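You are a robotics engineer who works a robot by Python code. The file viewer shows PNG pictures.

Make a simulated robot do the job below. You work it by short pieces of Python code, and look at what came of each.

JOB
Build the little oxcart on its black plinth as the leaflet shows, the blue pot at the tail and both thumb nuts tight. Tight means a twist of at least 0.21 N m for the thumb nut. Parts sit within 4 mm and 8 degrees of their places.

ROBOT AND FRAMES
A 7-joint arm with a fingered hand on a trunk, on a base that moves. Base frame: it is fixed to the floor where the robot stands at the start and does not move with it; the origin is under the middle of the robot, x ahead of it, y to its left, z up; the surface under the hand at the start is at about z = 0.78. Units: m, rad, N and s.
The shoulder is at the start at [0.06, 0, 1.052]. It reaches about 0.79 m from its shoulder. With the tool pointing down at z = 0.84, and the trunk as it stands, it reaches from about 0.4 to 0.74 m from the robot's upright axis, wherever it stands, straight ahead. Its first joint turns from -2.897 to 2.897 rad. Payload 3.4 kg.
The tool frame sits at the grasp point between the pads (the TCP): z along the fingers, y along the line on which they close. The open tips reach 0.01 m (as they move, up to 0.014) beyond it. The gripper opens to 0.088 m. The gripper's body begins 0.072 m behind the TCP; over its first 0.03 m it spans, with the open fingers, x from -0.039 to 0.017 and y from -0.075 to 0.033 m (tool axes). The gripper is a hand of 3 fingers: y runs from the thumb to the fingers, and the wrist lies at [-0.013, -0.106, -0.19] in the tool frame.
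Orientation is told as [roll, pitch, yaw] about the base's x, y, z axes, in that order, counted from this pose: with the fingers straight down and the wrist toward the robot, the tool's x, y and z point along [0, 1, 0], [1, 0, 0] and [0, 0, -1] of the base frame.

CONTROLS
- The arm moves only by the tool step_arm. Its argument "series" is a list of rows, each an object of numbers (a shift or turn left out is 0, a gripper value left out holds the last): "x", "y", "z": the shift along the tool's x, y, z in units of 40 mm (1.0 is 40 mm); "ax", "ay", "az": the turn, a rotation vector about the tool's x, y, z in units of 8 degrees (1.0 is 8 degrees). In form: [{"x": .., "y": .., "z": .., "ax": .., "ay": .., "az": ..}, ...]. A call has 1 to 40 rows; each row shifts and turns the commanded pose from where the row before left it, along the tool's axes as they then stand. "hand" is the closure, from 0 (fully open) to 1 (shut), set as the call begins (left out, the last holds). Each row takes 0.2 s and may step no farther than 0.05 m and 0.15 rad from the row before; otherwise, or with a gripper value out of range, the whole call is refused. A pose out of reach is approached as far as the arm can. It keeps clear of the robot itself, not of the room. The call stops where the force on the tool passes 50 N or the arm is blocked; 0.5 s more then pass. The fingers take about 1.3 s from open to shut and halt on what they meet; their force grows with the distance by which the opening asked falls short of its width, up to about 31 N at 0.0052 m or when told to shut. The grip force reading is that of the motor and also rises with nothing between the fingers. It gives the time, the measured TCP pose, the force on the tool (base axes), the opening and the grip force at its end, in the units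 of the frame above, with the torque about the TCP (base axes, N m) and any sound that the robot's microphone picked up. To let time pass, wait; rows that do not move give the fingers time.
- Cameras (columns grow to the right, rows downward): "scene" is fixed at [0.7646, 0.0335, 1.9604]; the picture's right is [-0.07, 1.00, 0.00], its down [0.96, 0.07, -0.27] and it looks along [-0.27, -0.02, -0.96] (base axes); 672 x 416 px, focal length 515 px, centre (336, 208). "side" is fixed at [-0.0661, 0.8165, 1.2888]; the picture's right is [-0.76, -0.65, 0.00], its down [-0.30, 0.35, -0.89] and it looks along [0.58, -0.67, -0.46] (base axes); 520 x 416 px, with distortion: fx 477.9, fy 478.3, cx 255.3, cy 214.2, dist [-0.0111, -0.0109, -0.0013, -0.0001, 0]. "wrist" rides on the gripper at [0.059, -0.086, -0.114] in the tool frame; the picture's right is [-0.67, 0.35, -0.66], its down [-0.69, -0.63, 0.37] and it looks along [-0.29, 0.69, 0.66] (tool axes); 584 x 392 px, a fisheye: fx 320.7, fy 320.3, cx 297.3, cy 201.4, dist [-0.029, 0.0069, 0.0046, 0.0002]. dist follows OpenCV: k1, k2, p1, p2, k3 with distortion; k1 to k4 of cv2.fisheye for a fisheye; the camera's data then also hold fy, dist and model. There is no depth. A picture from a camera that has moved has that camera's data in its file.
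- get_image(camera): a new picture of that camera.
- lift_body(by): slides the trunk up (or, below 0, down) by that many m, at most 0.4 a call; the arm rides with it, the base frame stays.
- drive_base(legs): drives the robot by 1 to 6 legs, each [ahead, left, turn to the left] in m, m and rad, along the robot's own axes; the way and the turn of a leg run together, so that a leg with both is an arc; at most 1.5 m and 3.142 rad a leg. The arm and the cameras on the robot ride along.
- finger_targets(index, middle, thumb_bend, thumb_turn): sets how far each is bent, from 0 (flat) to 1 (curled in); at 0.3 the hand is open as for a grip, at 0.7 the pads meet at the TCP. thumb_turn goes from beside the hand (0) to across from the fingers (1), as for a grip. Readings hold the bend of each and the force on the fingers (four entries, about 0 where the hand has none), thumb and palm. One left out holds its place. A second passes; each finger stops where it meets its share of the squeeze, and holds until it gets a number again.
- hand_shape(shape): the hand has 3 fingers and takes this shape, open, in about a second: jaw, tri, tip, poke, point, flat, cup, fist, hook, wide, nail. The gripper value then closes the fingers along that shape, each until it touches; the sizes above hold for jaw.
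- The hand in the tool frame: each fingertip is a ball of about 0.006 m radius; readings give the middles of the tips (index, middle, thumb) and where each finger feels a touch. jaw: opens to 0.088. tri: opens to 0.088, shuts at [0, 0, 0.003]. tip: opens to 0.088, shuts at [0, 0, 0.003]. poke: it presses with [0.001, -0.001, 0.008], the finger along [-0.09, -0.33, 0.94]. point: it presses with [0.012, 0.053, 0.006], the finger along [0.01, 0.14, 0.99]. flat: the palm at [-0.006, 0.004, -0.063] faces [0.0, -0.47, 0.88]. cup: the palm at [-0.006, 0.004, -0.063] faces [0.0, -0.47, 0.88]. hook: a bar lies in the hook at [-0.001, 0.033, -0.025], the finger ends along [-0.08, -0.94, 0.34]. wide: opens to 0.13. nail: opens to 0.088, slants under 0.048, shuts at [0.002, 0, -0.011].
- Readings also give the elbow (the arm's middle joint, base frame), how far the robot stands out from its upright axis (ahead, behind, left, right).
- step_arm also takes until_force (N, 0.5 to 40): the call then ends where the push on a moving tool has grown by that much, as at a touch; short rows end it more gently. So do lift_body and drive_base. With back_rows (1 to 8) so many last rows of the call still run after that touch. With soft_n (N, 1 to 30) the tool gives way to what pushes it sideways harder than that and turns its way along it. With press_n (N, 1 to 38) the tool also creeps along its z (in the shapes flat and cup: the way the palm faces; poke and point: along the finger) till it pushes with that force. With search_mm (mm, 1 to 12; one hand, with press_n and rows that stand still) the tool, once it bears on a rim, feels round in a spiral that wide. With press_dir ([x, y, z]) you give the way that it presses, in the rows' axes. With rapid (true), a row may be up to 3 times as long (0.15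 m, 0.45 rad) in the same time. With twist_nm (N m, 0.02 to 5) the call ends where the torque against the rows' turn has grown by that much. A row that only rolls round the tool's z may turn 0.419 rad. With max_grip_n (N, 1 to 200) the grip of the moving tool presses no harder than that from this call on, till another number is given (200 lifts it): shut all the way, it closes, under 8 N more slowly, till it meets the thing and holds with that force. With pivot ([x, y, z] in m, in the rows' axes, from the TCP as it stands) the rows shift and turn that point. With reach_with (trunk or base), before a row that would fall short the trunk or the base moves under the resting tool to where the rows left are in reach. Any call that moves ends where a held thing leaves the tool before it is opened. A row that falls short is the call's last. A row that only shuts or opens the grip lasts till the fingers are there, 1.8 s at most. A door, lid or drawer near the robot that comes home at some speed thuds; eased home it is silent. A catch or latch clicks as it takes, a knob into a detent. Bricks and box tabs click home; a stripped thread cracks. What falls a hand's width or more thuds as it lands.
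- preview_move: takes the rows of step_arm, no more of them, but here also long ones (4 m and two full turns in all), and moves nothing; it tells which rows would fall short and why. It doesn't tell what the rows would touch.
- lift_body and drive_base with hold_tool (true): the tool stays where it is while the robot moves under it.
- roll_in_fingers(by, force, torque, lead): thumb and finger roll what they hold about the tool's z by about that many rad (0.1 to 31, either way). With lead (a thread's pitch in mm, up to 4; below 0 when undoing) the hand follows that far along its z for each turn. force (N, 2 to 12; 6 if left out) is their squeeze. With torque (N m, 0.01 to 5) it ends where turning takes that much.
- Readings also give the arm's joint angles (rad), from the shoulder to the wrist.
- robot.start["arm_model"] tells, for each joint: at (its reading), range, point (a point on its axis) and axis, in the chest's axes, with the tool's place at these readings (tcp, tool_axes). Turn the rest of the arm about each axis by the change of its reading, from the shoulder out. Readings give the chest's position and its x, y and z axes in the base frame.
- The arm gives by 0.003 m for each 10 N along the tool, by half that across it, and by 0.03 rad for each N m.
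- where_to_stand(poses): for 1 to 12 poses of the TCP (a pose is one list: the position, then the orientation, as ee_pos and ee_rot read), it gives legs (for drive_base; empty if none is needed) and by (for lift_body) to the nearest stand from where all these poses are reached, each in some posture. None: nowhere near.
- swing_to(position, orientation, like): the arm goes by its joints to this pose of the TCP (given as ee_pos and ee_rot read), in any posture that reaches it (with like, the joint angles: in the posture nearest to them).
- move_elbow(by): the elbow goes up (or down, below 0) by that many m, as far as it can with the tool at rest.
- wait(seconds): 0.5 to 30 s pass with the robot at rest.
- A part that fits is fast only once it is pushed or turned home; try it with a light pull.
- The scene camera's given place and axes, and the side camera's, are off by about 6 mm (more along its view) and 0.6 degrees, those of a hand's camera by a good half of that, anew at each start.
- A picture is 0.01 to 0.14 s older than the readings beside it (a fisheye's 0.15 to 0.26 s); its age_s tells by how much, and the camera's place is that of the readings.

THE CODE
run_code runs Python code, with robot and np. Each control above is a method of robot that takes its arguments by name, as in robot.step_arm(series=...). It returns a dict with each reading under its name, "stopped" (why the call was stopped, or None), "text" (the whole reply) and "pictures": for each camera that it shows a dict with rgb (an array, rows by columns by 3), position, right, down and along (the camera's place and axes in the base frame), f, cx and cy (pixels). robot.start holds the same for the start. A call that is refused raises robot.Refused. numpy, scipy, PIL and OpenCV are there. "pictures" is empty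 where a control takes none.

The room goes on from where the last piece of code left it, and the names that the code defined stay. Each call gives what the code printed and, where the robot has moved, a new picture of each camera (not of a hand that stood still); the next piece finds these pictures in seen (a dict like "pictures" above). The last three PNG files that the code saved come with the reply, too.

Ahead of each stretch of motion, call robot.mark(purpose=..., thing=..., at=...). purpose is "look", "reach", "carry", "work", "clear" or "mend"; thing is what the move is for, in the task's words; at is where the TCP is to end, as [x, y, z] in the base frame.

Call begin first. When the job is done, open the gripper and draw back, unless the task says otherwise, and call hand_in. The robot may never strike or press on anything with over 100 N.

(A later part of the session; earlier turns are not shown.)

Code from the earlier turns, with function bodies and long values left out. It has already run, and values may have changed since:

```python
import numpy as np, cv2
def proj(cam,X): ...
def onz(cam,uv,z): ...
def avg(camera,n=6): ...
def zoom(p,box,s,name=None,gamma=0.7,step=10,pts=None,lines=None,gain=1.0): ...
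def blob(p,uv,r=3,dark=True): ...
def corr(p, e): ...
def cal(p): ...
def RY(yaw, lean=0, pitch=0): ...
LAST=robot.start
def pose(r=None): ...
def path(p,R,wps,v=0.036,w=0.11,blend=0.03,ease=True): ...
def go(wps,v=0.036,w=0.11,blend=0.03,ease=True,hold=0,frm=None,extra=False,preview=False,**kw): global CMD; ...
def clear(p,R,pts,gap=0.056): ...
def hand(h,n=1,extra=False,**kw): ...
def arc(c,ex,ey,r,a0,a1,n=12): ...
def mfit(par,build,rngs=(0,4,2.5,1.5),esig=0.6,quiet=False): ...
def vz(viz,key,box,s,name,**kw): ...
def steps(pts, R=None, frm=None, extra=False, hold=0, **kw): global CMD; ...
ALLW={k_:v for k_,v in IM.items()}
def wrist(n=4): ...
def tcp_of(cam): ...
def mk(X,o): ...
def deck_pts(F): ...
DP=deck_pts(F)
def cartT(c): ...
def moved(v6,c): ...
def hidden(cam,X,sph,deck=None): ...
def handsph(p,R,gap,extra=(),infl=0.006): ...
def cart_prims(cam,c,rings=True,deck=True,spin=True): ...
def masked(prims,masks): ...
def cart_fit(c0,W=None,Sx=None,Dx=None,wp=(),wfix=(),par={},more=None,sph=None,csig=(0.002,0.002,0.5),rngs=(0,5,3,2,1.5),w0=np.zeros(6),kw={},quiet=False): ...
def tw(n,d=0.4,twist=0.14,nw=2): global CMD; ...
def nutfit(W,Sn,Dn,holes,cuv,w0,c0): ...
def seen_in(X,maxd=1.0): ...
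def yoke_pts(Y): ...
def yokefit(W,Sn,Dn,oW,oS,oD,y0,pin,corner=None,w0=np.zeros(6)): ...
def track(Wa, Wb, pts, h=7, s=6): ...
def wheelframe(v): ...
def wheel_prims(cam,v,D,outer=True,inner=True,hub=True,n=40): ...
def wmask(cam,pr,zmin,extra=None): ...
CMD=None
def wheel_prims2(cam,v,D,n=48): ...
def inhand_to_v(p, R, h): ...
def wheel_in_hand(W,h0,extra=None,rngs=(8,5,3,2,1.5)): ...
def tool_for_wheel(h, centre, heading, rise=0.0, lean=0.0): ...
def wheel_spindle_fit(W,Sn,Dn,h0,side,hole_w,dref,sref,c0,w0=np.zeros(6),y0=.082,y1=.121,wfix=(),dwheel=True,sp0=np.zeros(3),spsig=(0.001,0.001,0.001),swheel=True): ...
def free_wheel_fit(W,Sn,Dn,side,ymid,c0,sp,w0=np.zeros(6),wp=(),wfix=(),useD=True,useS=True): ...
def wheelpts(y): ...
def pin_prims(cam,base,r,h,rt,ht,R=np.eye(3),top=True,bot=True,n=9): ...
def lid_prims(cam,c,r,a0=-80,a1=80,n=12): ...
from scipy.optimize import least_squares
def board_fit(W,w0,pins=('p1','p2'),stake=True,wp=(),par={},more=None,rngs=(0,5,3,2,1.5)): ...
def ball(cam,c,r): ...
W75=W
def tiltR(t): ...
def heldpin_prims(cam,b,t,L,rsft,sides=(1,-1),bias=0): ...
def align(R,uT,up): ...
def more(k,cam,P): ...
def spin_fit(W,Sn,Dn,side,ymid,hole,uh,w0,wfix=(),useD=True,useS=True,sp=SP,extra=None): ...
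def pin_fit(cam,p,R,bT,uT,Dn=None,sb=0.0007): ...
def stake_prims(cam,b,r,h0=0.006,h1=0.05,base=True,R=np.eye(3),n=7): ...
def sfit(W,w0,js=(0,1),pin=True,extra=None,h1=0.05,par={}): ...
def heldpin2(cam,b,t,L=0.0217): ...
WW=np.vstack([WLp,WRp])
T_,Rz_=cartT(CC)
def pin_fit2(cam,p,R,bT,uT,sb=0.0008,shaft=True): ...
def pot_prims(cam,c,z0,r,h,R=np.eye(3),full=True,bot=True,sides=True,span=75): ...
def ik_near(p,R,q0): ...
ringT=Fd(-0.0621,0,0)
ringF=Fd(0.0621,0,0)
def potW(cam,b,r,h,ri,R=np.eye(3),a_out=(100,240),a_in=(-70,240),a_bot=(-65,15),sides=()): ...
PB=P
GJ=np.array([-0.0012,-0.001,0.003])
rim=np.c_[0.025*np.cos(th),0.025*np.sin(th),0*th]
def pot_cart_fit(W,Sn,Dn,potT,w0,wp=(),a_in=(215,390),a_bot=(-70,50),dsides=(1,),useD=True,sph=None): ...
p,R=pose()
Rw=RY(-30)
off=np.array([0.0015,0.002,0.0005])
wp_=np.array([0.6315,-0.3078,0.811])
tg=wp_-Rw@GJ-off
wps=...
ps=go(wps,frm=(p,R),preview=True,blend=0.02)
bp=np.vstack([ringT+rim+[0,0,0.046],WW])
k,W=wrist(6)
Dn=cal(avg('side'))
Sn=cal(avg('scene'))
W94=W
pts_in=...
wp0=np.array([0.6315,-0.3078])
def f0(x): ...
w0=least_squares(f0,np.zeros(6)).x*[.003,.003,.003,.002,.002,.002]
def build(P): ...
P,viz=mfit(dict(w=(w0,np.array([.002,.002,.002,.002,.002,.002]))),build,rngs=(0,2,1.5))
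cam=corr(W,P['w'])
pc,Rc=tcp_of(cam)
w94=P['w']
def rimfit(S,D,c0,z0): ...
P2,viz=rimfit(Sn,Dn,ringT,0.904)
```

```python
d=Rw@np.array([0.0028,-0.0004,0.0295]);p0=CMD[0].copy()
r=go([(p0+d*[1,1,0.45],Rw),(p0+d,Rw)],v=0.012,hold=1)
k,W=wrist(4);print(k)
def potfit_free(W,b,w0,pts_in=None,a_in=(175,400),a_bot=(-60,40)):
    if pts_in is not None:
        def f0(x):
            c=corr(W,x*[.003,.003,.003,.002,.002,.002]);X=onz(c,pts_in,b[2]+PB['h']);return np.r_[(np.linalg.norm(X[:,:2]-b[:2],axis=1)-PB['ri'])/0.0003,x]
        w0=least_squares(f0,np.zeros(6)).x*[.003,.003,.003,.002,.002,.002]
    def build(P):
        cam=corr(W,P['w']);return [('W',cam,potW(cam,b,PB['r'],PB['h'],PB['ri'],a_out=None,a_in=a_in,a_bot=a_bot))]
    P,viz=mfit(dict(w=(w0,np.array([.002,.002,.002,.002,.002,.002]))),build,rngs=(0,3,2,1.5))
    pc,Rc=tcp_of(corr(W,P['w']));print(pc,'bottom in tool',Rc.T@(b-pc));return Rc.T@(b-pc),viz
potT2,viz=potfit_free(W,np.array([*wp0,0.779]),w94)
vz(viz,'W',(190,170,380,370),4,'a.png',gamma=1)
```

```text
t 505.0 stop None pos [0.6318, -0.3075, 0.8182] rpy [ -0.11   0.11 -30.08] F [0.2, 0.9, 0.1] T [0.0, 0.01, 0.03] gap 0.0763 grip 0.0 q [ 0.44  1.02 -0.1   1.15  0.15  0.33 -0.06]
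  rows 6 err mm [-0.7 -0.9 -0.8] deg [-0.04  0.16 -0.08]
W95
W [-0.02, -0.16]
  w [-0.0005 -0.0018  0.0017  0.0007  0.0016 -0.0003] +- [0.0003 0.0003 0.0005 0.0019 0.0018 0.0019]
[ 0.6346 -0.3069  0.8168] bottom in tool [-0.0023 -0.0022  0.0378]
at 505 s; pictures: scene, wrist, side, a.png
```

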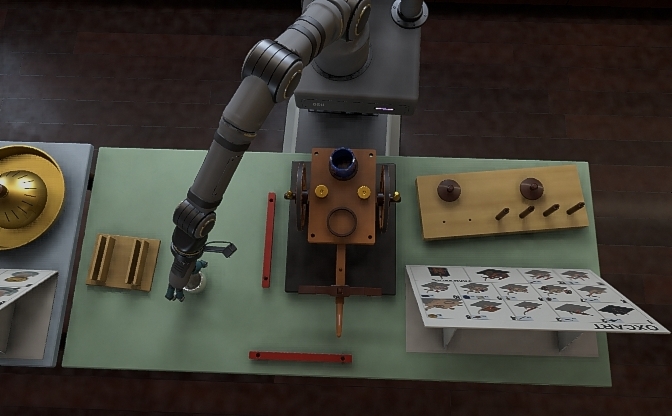

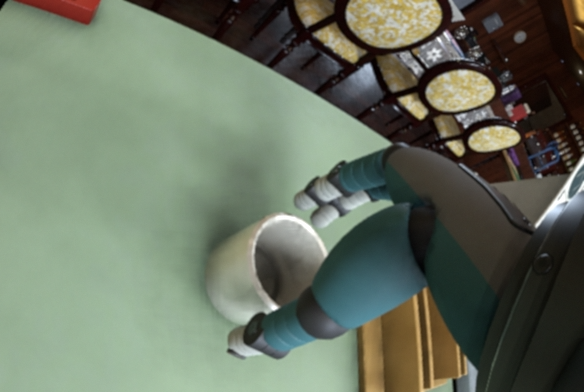

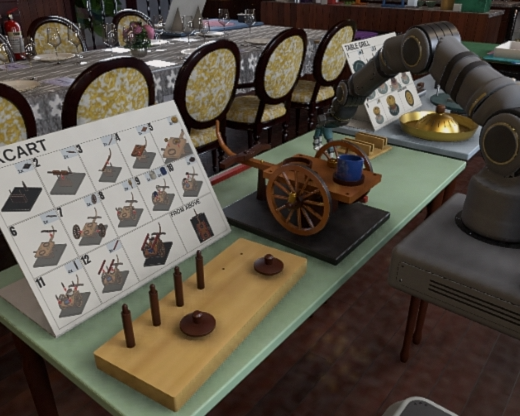

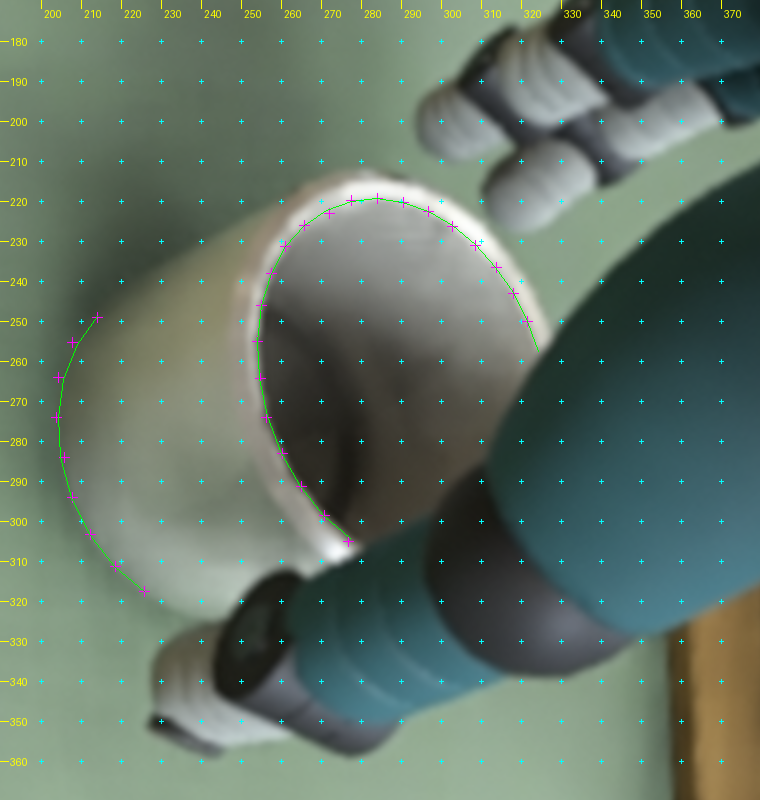

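```python
r=hand(1.0,n=2,max_grip_n=12)
print(LAST['fingertips'],LAST.get('touch'),LAST['finger forces'])
assert 0.042<LAST['finger_gap']<0.056
potT=np.array([-0.0018,-0.0012,0.0385]);off=np.array([0.0015,0.002,0.001]);Rf=RY(-20)
hv=ringF+[0,0,0.020]-Rf@potT-off;print(hv)
robot.mark(purpose='carry',thing='white pot',at=[float(hv[0]),float(hv[1]),0.945])
p0=CMD[0].copy()
wps=[(p0+[0,0,0.03],Rw),(np.array([0.60,-0.25,0.93]),Rw),(np.array([0.55,-0.14,1.0]),RY(-24)),(np.array([hv[0]+0.004,hv[1]-0.015,1.0]),Rf),(hv+[0,0,0.02],Rf),(hv,Rf)]
ps=path(*CMD,wps,0.033,0.11,0.03,True)
cl=[round(np.linalg.norm(bp[:,None]-(p+R@potT+rim)[None],axis=2).min()*1000) for p,R in ps];print(cl,[clear(p,R,bp,0.05)[0] for p,R in ps[-5:]],[np.round(p,3).tolist() for p,R in ps])
assert min(cl)>20
r=go(wps,v=0.033,hold=2)
k,W=wrist(6);print(k,LAST['fingertips'],LAST.get('touch'),LAST['elbow'])
Dn=cal(avg('side'));Sn=cal(avg('scene'))
zoom(W,(130,170,380,392),4,'a.png',gamma=0.6,step=10);zoom(Dn,(265,110,345,190),10,'b.png',gamma=0.6,step=10);zoom(Sn,(305,175,385,255),10,'c.png',gamma=0.6,step=10)
```

```text
t 507.2 stop None pos [0.6317, -0.3076, 0.8179] rpy [ -0.11   0.11 -30.19] F [-0.2, -0.1, -0.6] T [0.0, -0.02, -0.01] gap 0.0446 grip 11.9 q [ 0.44  1.02 -0.1   1.15  0.15  0.33 -0.06]
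[[0.0046, 0.0273, 0.003], [-0.0094, 0.0281, 0.0036], [0.0009, -0.0299, 0.0026]] [[0.0047, 0.0238, 0.0035], [-0.008, 0.0239, 0.0025], [-0.0001, -0.0266, 0.003]] [6.7, 3.9, 0.0, 0.1, 10.8, 0.1]
[0.4964 0.0144 0.9615]
[241, 229, 208, 187, 165, 141, 116, 93, 73, 52, 35, 29, 34, 49, 58, 58] [np.float64(55.2), np.float64(67.9), np.float64(76.7), np.float64(66.2), np.float64(61.5)] [[0.633, -0.307, 0.832], [0.628, -0.3, 0.855], [0.62, -0.284, 0.881], [0.61, -0.267, 0.906], [0.599, -0.247, 0.929], [0.588, -0.224, 0.947], [0.577, -0.199, 0.962], [0.565, -0.174, 0.978], [0.554, -0.148, 0.993], [0.543, -0.12, 1.0], [0.532, -0.09, 1.0], [0.522, -0.06, 1.0], [0.511, -0.03, 1.0], [0.501, -0.001, 0.993], [0.496, 0.014, 0.974], [0.496, 0.014, 0.962]]
t 510.9 stop None pos [0.4938, 0.015, 0.9602] rpy [  0.17   0.17 -20.05] F [0.4, 0.2, -0.6] T [-0.01, -0.04, 0.01] gap 0.0429 grip 11.8 q [-0.36  0.04 -0.19  2.16 -0.7   0.47  1.09]
  rows 18 err mm [-2.6  0.6 -1.3] deg [ 0.22  0.1  -0.05]
W96 [[0.0057, 0.0269, 0.0039], [-0.0101, 0.0269, 0.0029], [-0.0003, -0.0309, 0.0032]] [[0.0048, 0.0229, 0.0036], [-0.0081, 0.0236, 0.0033], [0.0002, -0.0271, 0.0031]] [0.1236, -0.0088, 1.3082]
at 511 s; pictures: scene, wrist, side, a.png, b.png, c.png
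```

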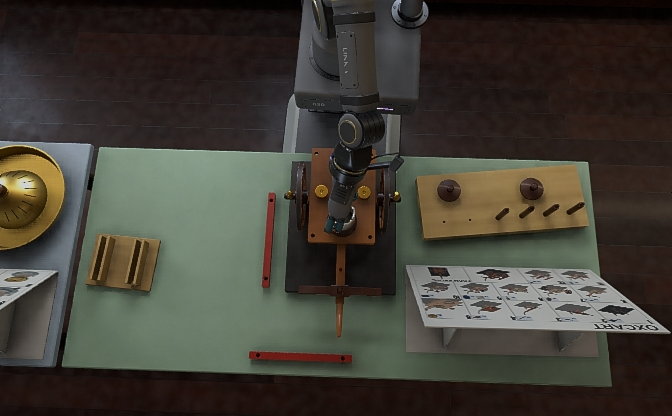

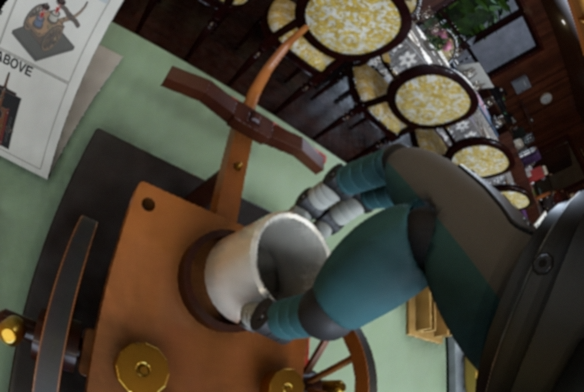

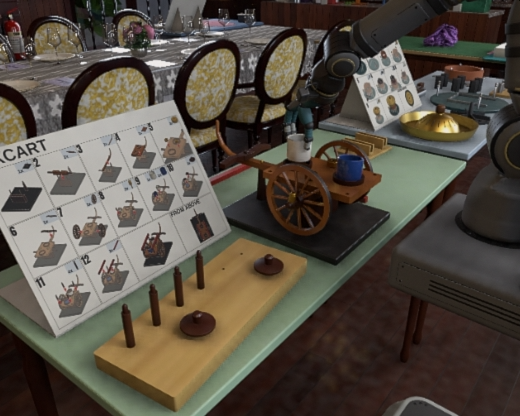

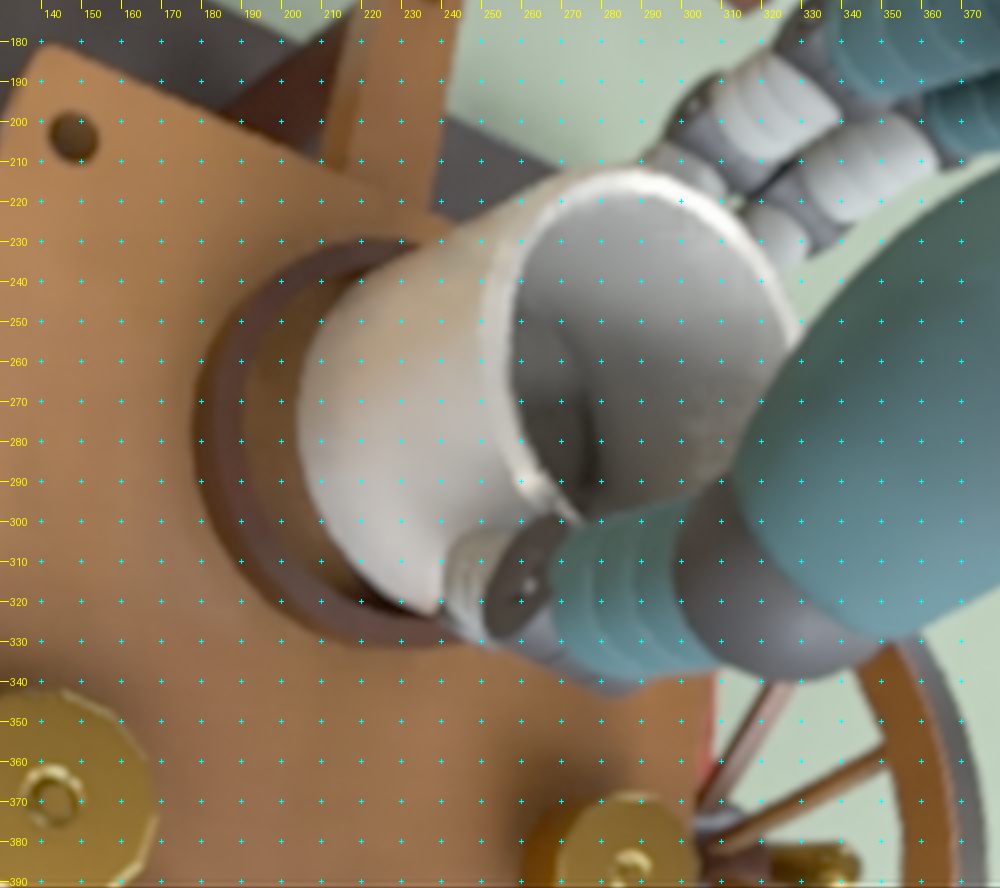

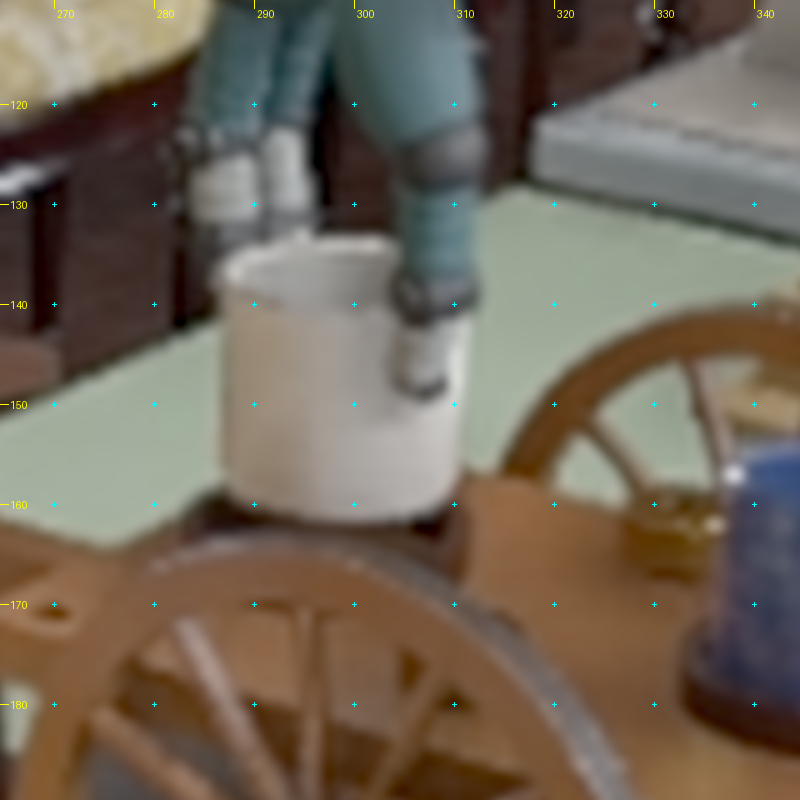

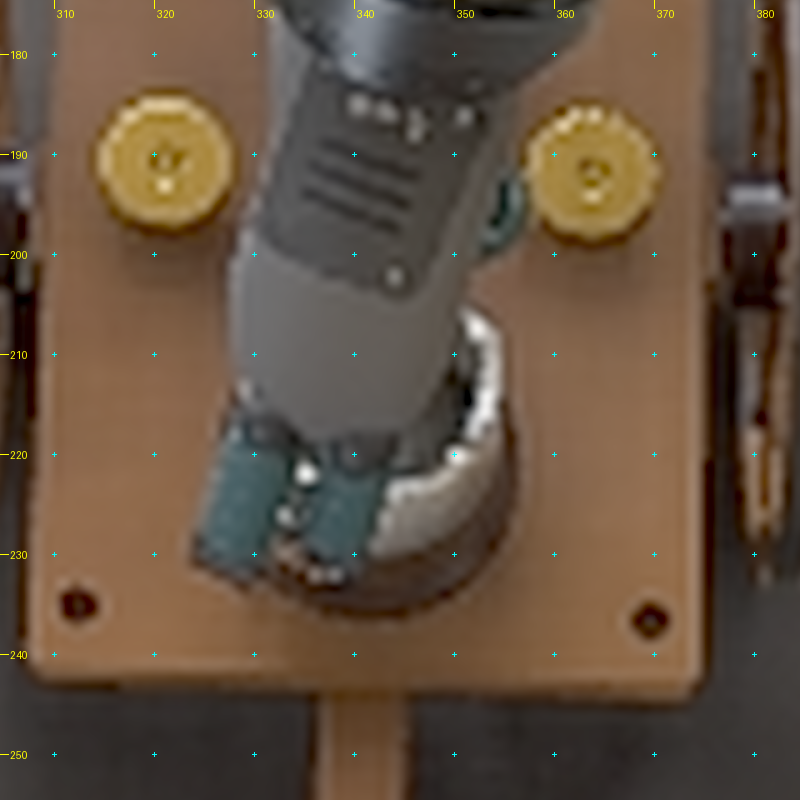

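```python
W96=W;S96=Sn;D96=Dn
u4=blob(W,(148,204),9);print(u4,proj(W,T_(DP['4'])))
P,viz=pot_cart_fit(W,Sn,Dn,potT,np.array([-0.002,-0.001,0,0,0,0]),wp=[(DP['4'],u4,0.5)],dsides=(1,-1),a_bot=(-75,70))
vz(viz,'W',(0,90,380,392),2.8,'a.png');vz(viz,'D',(265,120,345,190),11,'b.png')
```

```text
(np.float64(147.78), np.float64(204.35)) [[147.6633 197.099 ]]
W [-0.95, -0.81, -0.14, 0.15, -0.16, [0.7, -1.7], -0.02, 0.47]
S [-0.04, 0.18, 0.3, -1.52, 0.19, -1.02, -0.75, -0.74]
D [-0.11, 0.0, -0.51, 0.54, -0.26, 0.01, -0.01, -0.02, 0.66, -0.31, -0.38]
  c [-0.0067  0.0079 -0.3418] +- [0.0002 0.0002 0.0896]
  pt [-0.001  -0.0012  0.0374] +- [0.0002 0.0003 0.0004]
  t [ 1.9978 -0.5541] +- [0.2626 0.3244]
  w [-0.0009 -0.0035  0.0008 -0.0007 -0.0001 -0.0039] +- [0.0003 0.0004 0.0005 0.0017 0.0016 0.0017]
tcp [0.4978 0.0148 0.9605] [  0.04   0.27 -20.04] vs cmd [ 1.4  0.3 -1. ] vs read [ 4.  -0.2  0.3]
bottom [0.4961 0.0143 0.9231] to tail [-124.1832   -4.0757  -19.0819] to front [ -0.0732   0.6519 -19.0819]
at 511 s; pictures: a.png, b.png
```

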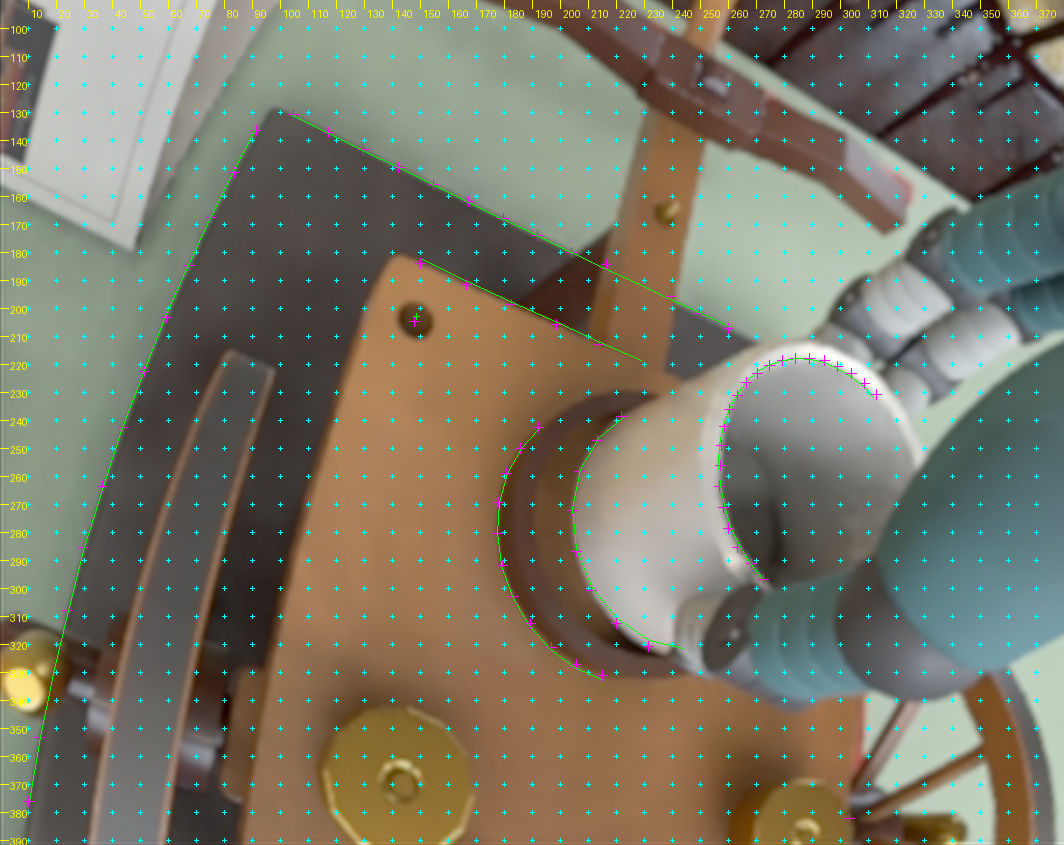

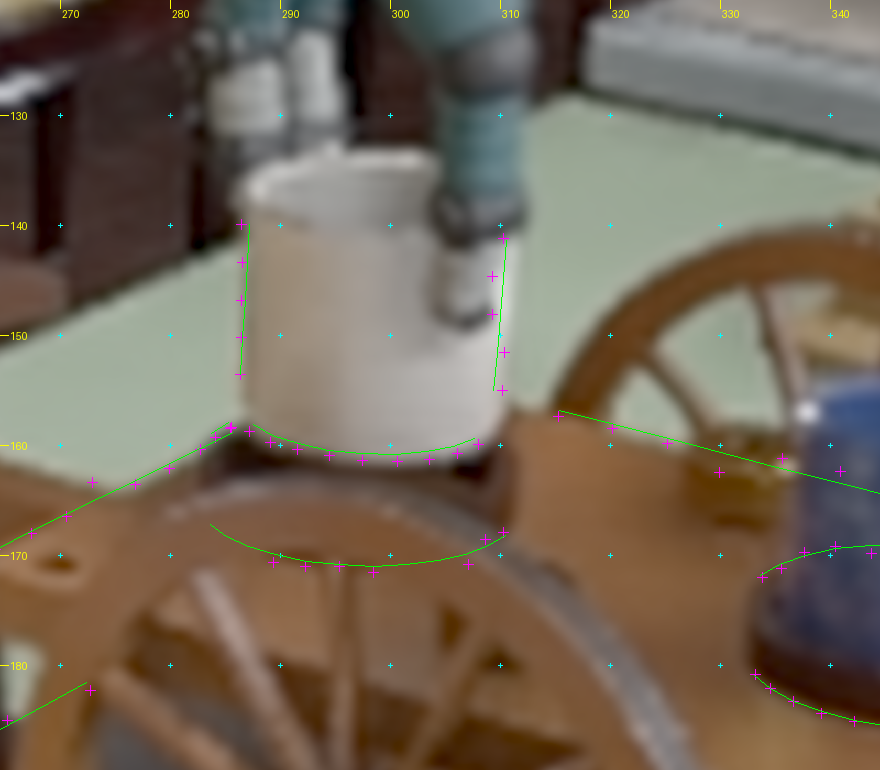

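```python
p0=CMD[0].copy()+[0.0001,0.0007,0]
r=steps([p0+[0,0,-z] for z in (0.003,0.005,0.007,0.009,0.011,0.013,0.015,0.0165,0.018,0.019,0.020,0.021,0.022)],hold=2,until_force=3.5)
k,W=wrist(4);print(k,LAST['fingertips'],LAST.get('touch'))
Dn=cal(avg('side'));Sn=cal(avg('scene'))
zoom(W,(170,180,380,370),4,'a.png',gamma=0.6,step=10);zoom(Dn,(265,110,345,190),10,'b.png',gamma=0.6,step=10);zoom(Sn,(305,175,385,255),10,'c.png',gamma=0.6,step=10)
```

```text
t 514.3 stop stopped in row 15: the force on the tool changed by as much as was asked; the commanded pose now lies on the row's line, as far along as the tool got pos [0.4957, 0.0153, 0.9401] rpy [  0.17   0.06 -20.05] F [1.7, -0.1, 1.3] T [-0.06, -0.01, 0.0] gap 0.043 grip 12.0 q [-0.37  0.09 -0.2   2.18 -0.78  0.41  1.19]
  err mm [-0.8  0.2  0.6] ff [7.9, 5.2, 0.0, 0.1, 11.8, 0.0] meanF [1.94, -0.66, 2.91]
W97 [[0.0053, 0.0262, 0.0022], [-0.0092, 0.0268, 0.0032], [0.0002, -0.0312, 0.002]] [[0.0052, 0.0232, 0.0041], [-0.0081, 0.0231, 0.0025], [-0.0001, -0.0269, 0.0024]]
at 514 s; pictures: scene, wrist, side, a.png, b.png, c.png
```

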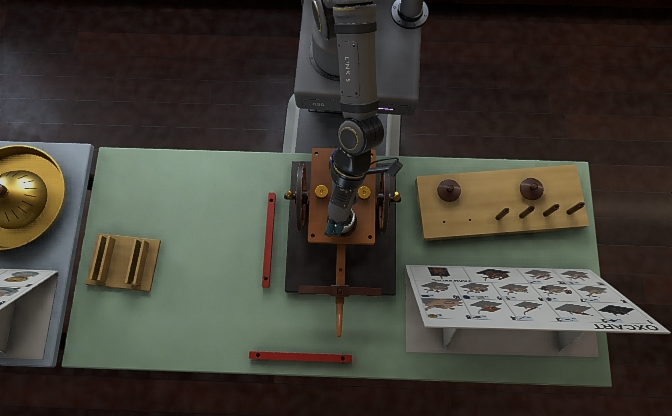

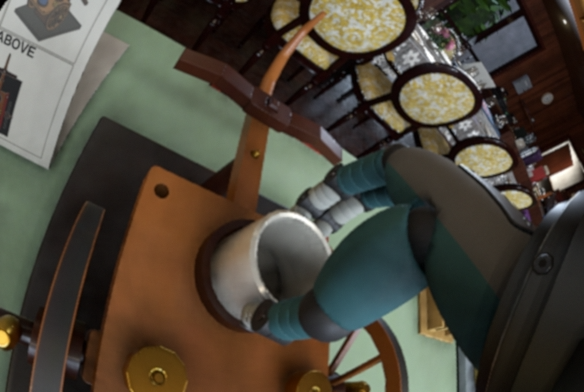

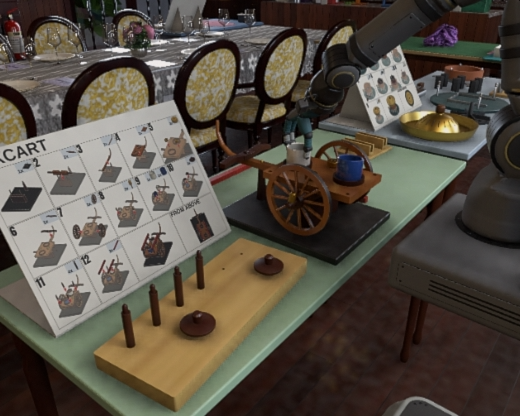

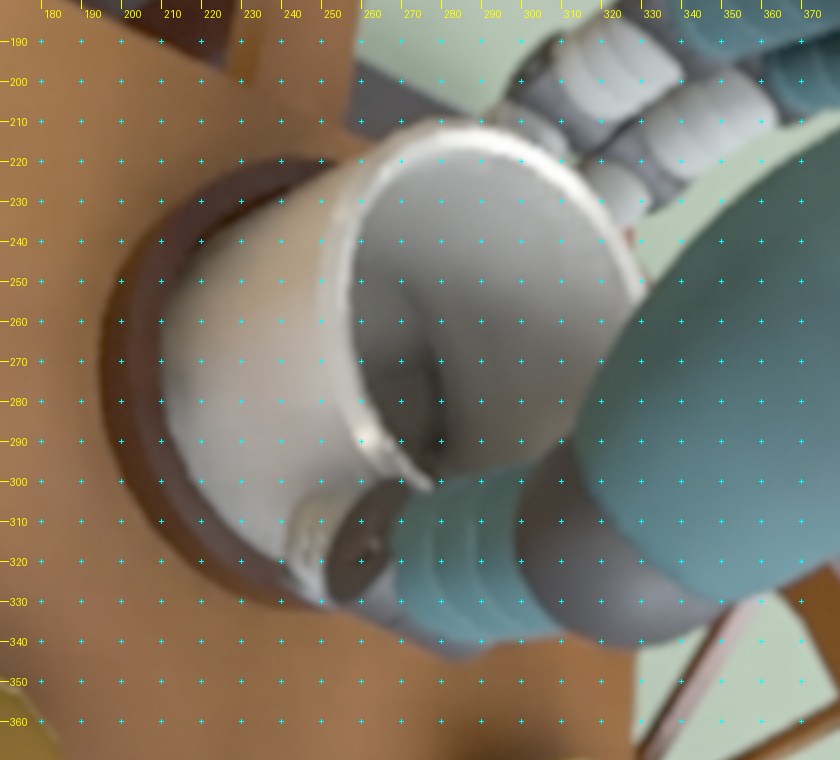

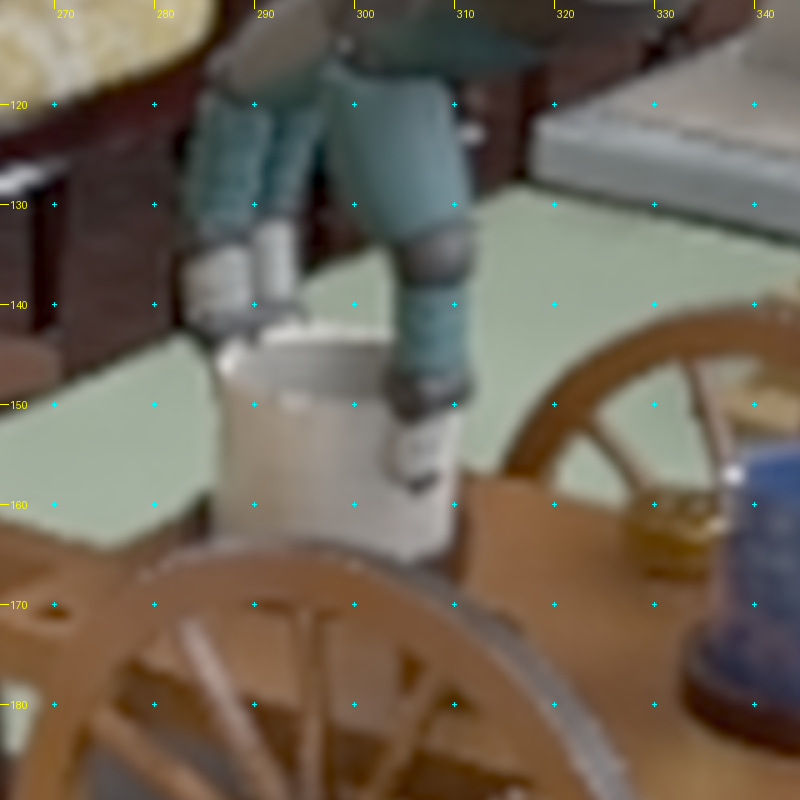

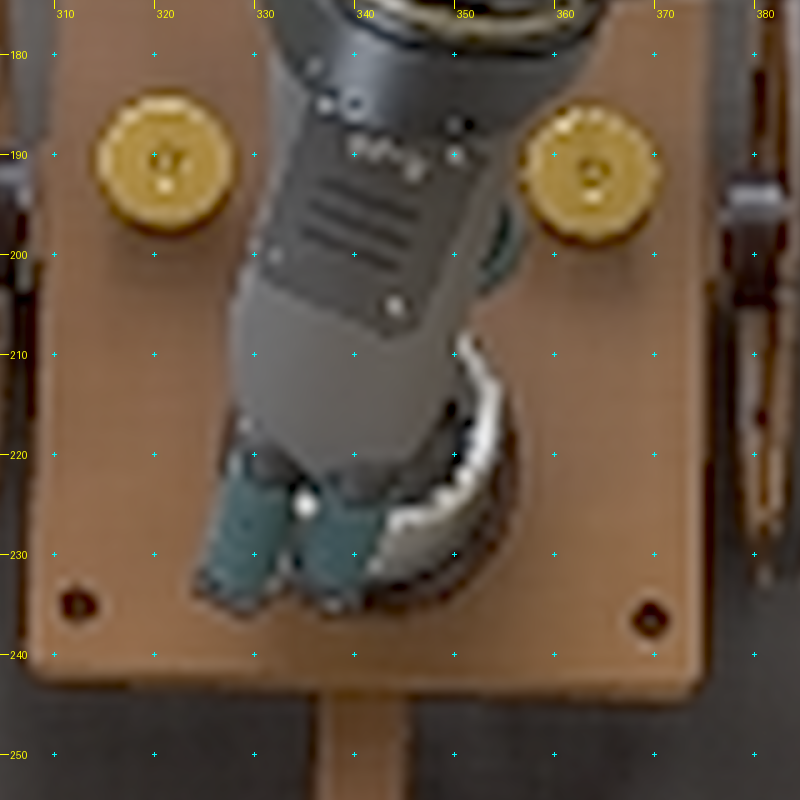

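```python
cam75=corr(W75,np.array([-0.0036,-0.0011,-0.0014,-0.0009,-0.0004,-0.0017]))
zoom(cam75,(70,290,200,392),7,'a.png',step=10,gamma=0.6)
Dn=cal(avg('side',10));Sn=cal(avg('scene',10));D97=Dn;S97=Sn
zoom(Dn,(170,240,295,345),8,'b.png',step=10,gamma=0.6)
zoom(Sn,(430,170,550,210),9,'c.png',step=10,gamma=0.6)
```

```text
at 514 s; pictures: a.png, b.png, c.png
```

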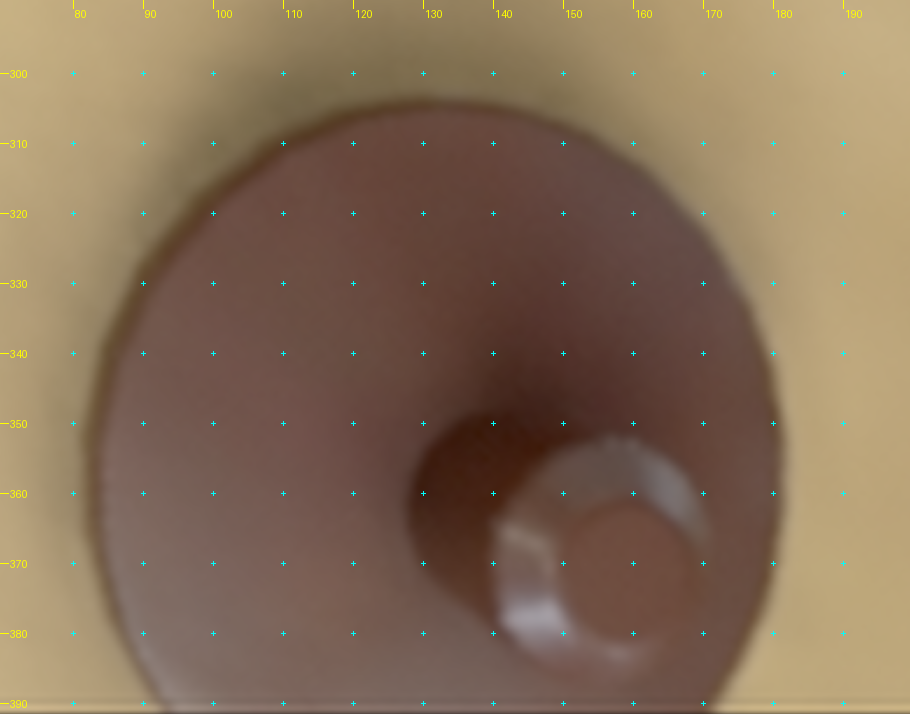

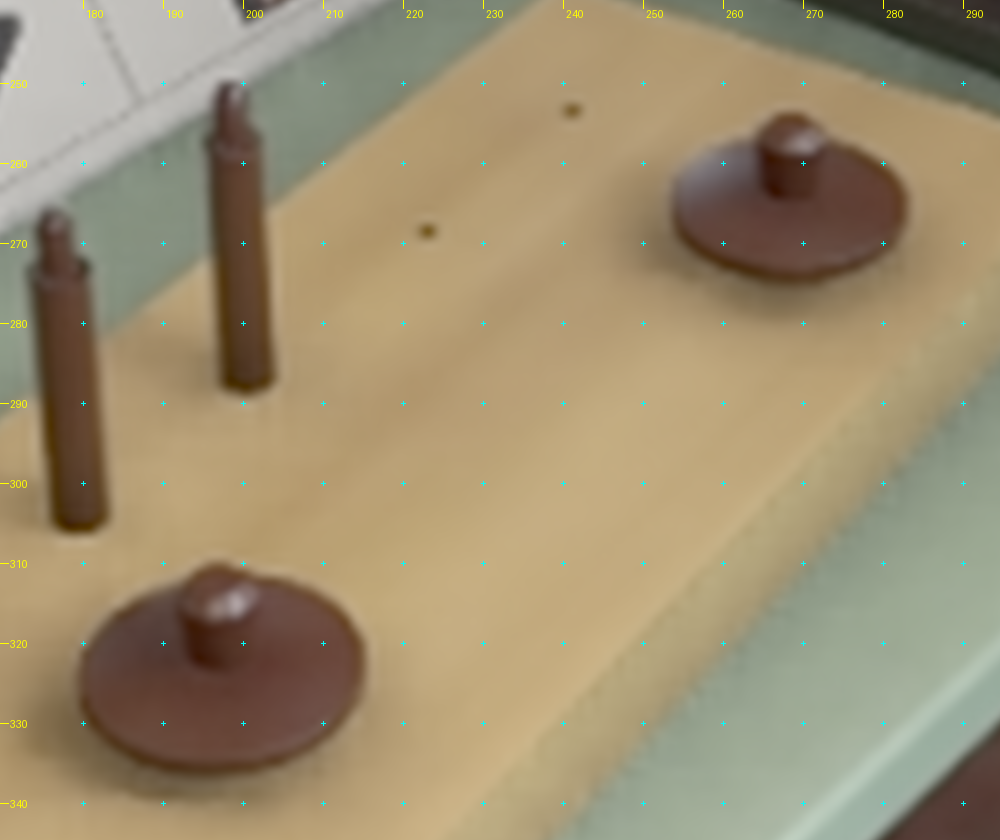

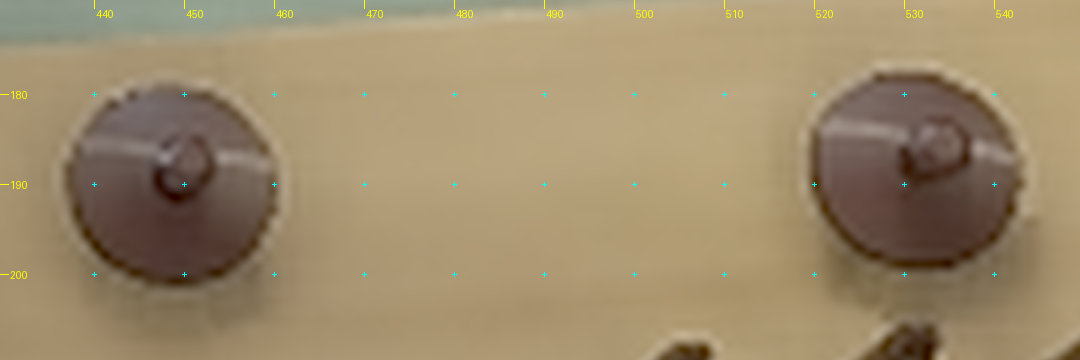

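```python
def az(cam,c,R=np.eye(3)):
    v=R.T@(cam['position']-np.array(c));return np.degrees(np.arctan2(v[1],v[0]))
def lidP(cam,c,L,R=np.eye(3),rim=((-130,130),),knob=False,n=18):
    # c: rim centre
    c=np.array(c,float);a=az(cam,c,R);u=R[:,2];o=[arc(c,R[:,0],R[:,1],L['r'],a+a0,a+a1,n) for a0,a1 in rim]
    if knob:
        o+=[arc(c+L['hb']*u,R[:,0],R[:,1],L['rb'],a-70,a+70,7)]
        if knob==2: o+=[arc(c+L['hk']*u,R[:,0],R[:,1],L['rk'],a-100,a+100,11),arc(c+L['ht']*u,R[:,0],R[:,1],L['rt'],a-100,a+100,11)]
    return o
def build(P):
    c1=[*P['l1'],P['z']];c2=[*P['l2'],P['z']]
    return [('W',cam75,lidP(cam75,c1,P,rim=((-200,30),),knob=2)),('D',D97,lidP(D97,c1,P,knob=1)+lidP(D97,c2,P,knob=1)),('S',S97,lidP(S97,c1,P,rim=((0,340),))+lidP(S97,c2,P,rim=((0,340),)))]
P,viz=mfit(dict(l1=(np.array([0.3807,0.2572]),0.002),l2=(np.array([0.3618,0.447]),0.002),z=(0.815,0.003),r=(0.027,0.001),hb=(0.007,0.002),rb=(0.0068,0.001),hk=(0.018,0.002),rk=(0.008,0.001),ht=(0.0215,0.002),rt=(0.0048,0.001)),build,rngs=(0,4,3,2,1.5))
LID=P
vz(viz,'W',(70,290,200,392),7,'a.png');vz(viz,'D',(170,240,295,345),8,'b.png')
```

```text
W [0.19, 0.16, 0.07, 0.02]
D [0.15, 0.01, 0.1, -0.27]
S [-0.11, -0.1]
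  l1 [0.3796 0.2561] +- [0.0001 0.0002]
  l2 [0.3611 0.4475] +- [0.0003 0.0003]
  z 0.816 +- 0.0003
  r 0.0276 +- 0.0001
  hb 0.0061 +- 0.0005
  rb 0.0071 +- 0.0002
  hk 0.0195 +- 0.0004
  rk 0.008 +- 0.0001
  ht 0.0211 +- 0.0004
  rt 0.0048 +- 0.0001
at 514 s; pictures: a.png, b.png
```

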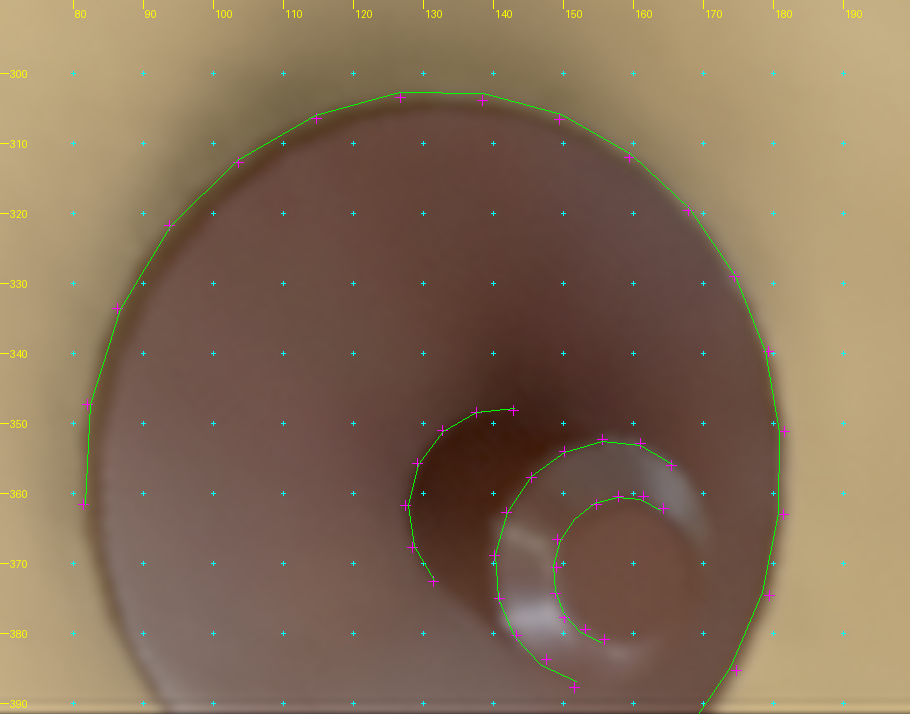

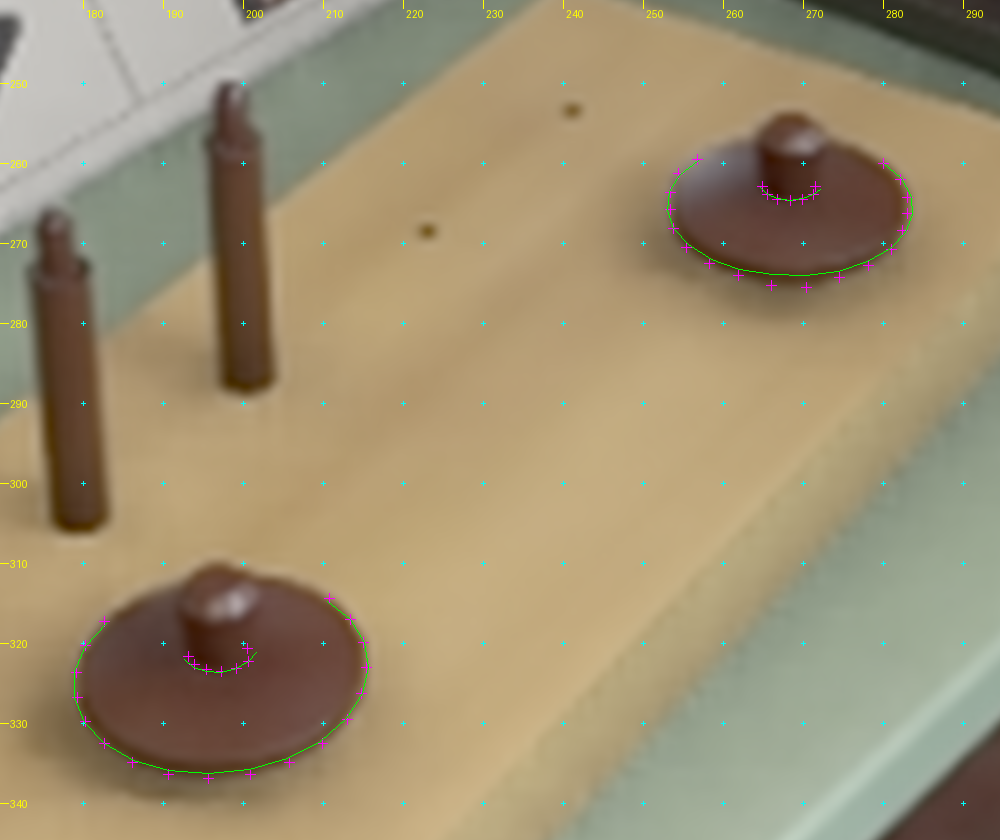

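```python
robot.mark(purpose='clear',thing='white pot',at=[0.496,0.015,0.985])
r=hand(0.2,n=2)
p,R=pose()
Rl=RY(15);off=np.array([0.0005,0.003,-0.0005]);GK=np.array([-0.0015,-0.001,0.003])
k1=np.array([*LID['l1'],0.8302]);tg=k1-Rl@GK-off;print(tg)
wps=[(p+[0,0,0.038],R),(np.array([0.46,0.09,1.0]),RY(-8)),(np.array([0.395,0.22,0.95]),RY(12)),(tg+[0,0,0.06],Rl),(tg+[0,0,0.028],Rl)]
ps=path(p,R,wps,0.034,0.11,0.02,True)
bp2=np.vstack([bp,ringF+rim+[0,0,0.046]]);cl=[clear(a,b,bp2,0.072)[0] for a,b in ps];print(cl)
assert min(cl)>6
robot.mark(purpose='reach',thing='lid',at=[float(v) for v in tg])
r=go(wps,frm=(p,R),hold=2,blend=0.02,v=0.034)
k,W=wrist(6);print(k,LAST['elbow'])
Dn=cal(avg('side'));Sn=cal(avg('scene'))
zoom(W,(150,190,350,370),5,'a.png',step=10,gamma=0.6);zoom(Dn,(265,110,385,200),8,'b.png',gamma=0.6,step=10);zoom(Sn,(305,135,385,255),8,'c.png',gamma=0.6,step=10)
```

```text
t 515.9 stop None pos [0.4954, 0.0151, 0.9397] rpy [  0.17   0.17 -20.05] F [-0.5, 0.1, 0.2] T [-0.02, 0.05, 0.0] gap 0.0699 grip 0.0 q [-0.37  0.09 -0.2   2.18 -0.78  0.41  1.19]
[0.3797 0.2548 0.8337]
[np.float64(11.2), np.float64(20.3), np.float64(28.8), np.float64(37.3), np.float64(35.0), np.float64(37.3), np.float64(45.8), np.float64(66.7), np.float64(93.1), np.float64(110.9), np.float64(116.9), np.float64(112.1), np.float64(107.1)]
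t 519.8 stop None pos [0.3801, 0.2551, 0.8629] rpy [ 0.   -0.29 14.84] F [-0.2, 0.1, -0.5] T [-0.01, 0.0, 0.01] gap 0.0699 grip 0.0 q [-0.74  0.28  0.13  2.27 -1.49  0.38  1.96]
  rows 15 err mm [0.4 0.3 1.2] deg [ 0.07 -0.28 -0.16]
W98 [0.1521, 0.0543, 1.288]
at 520 s; pictures: scene, wrist, side, a.png, b.png, c.png
```

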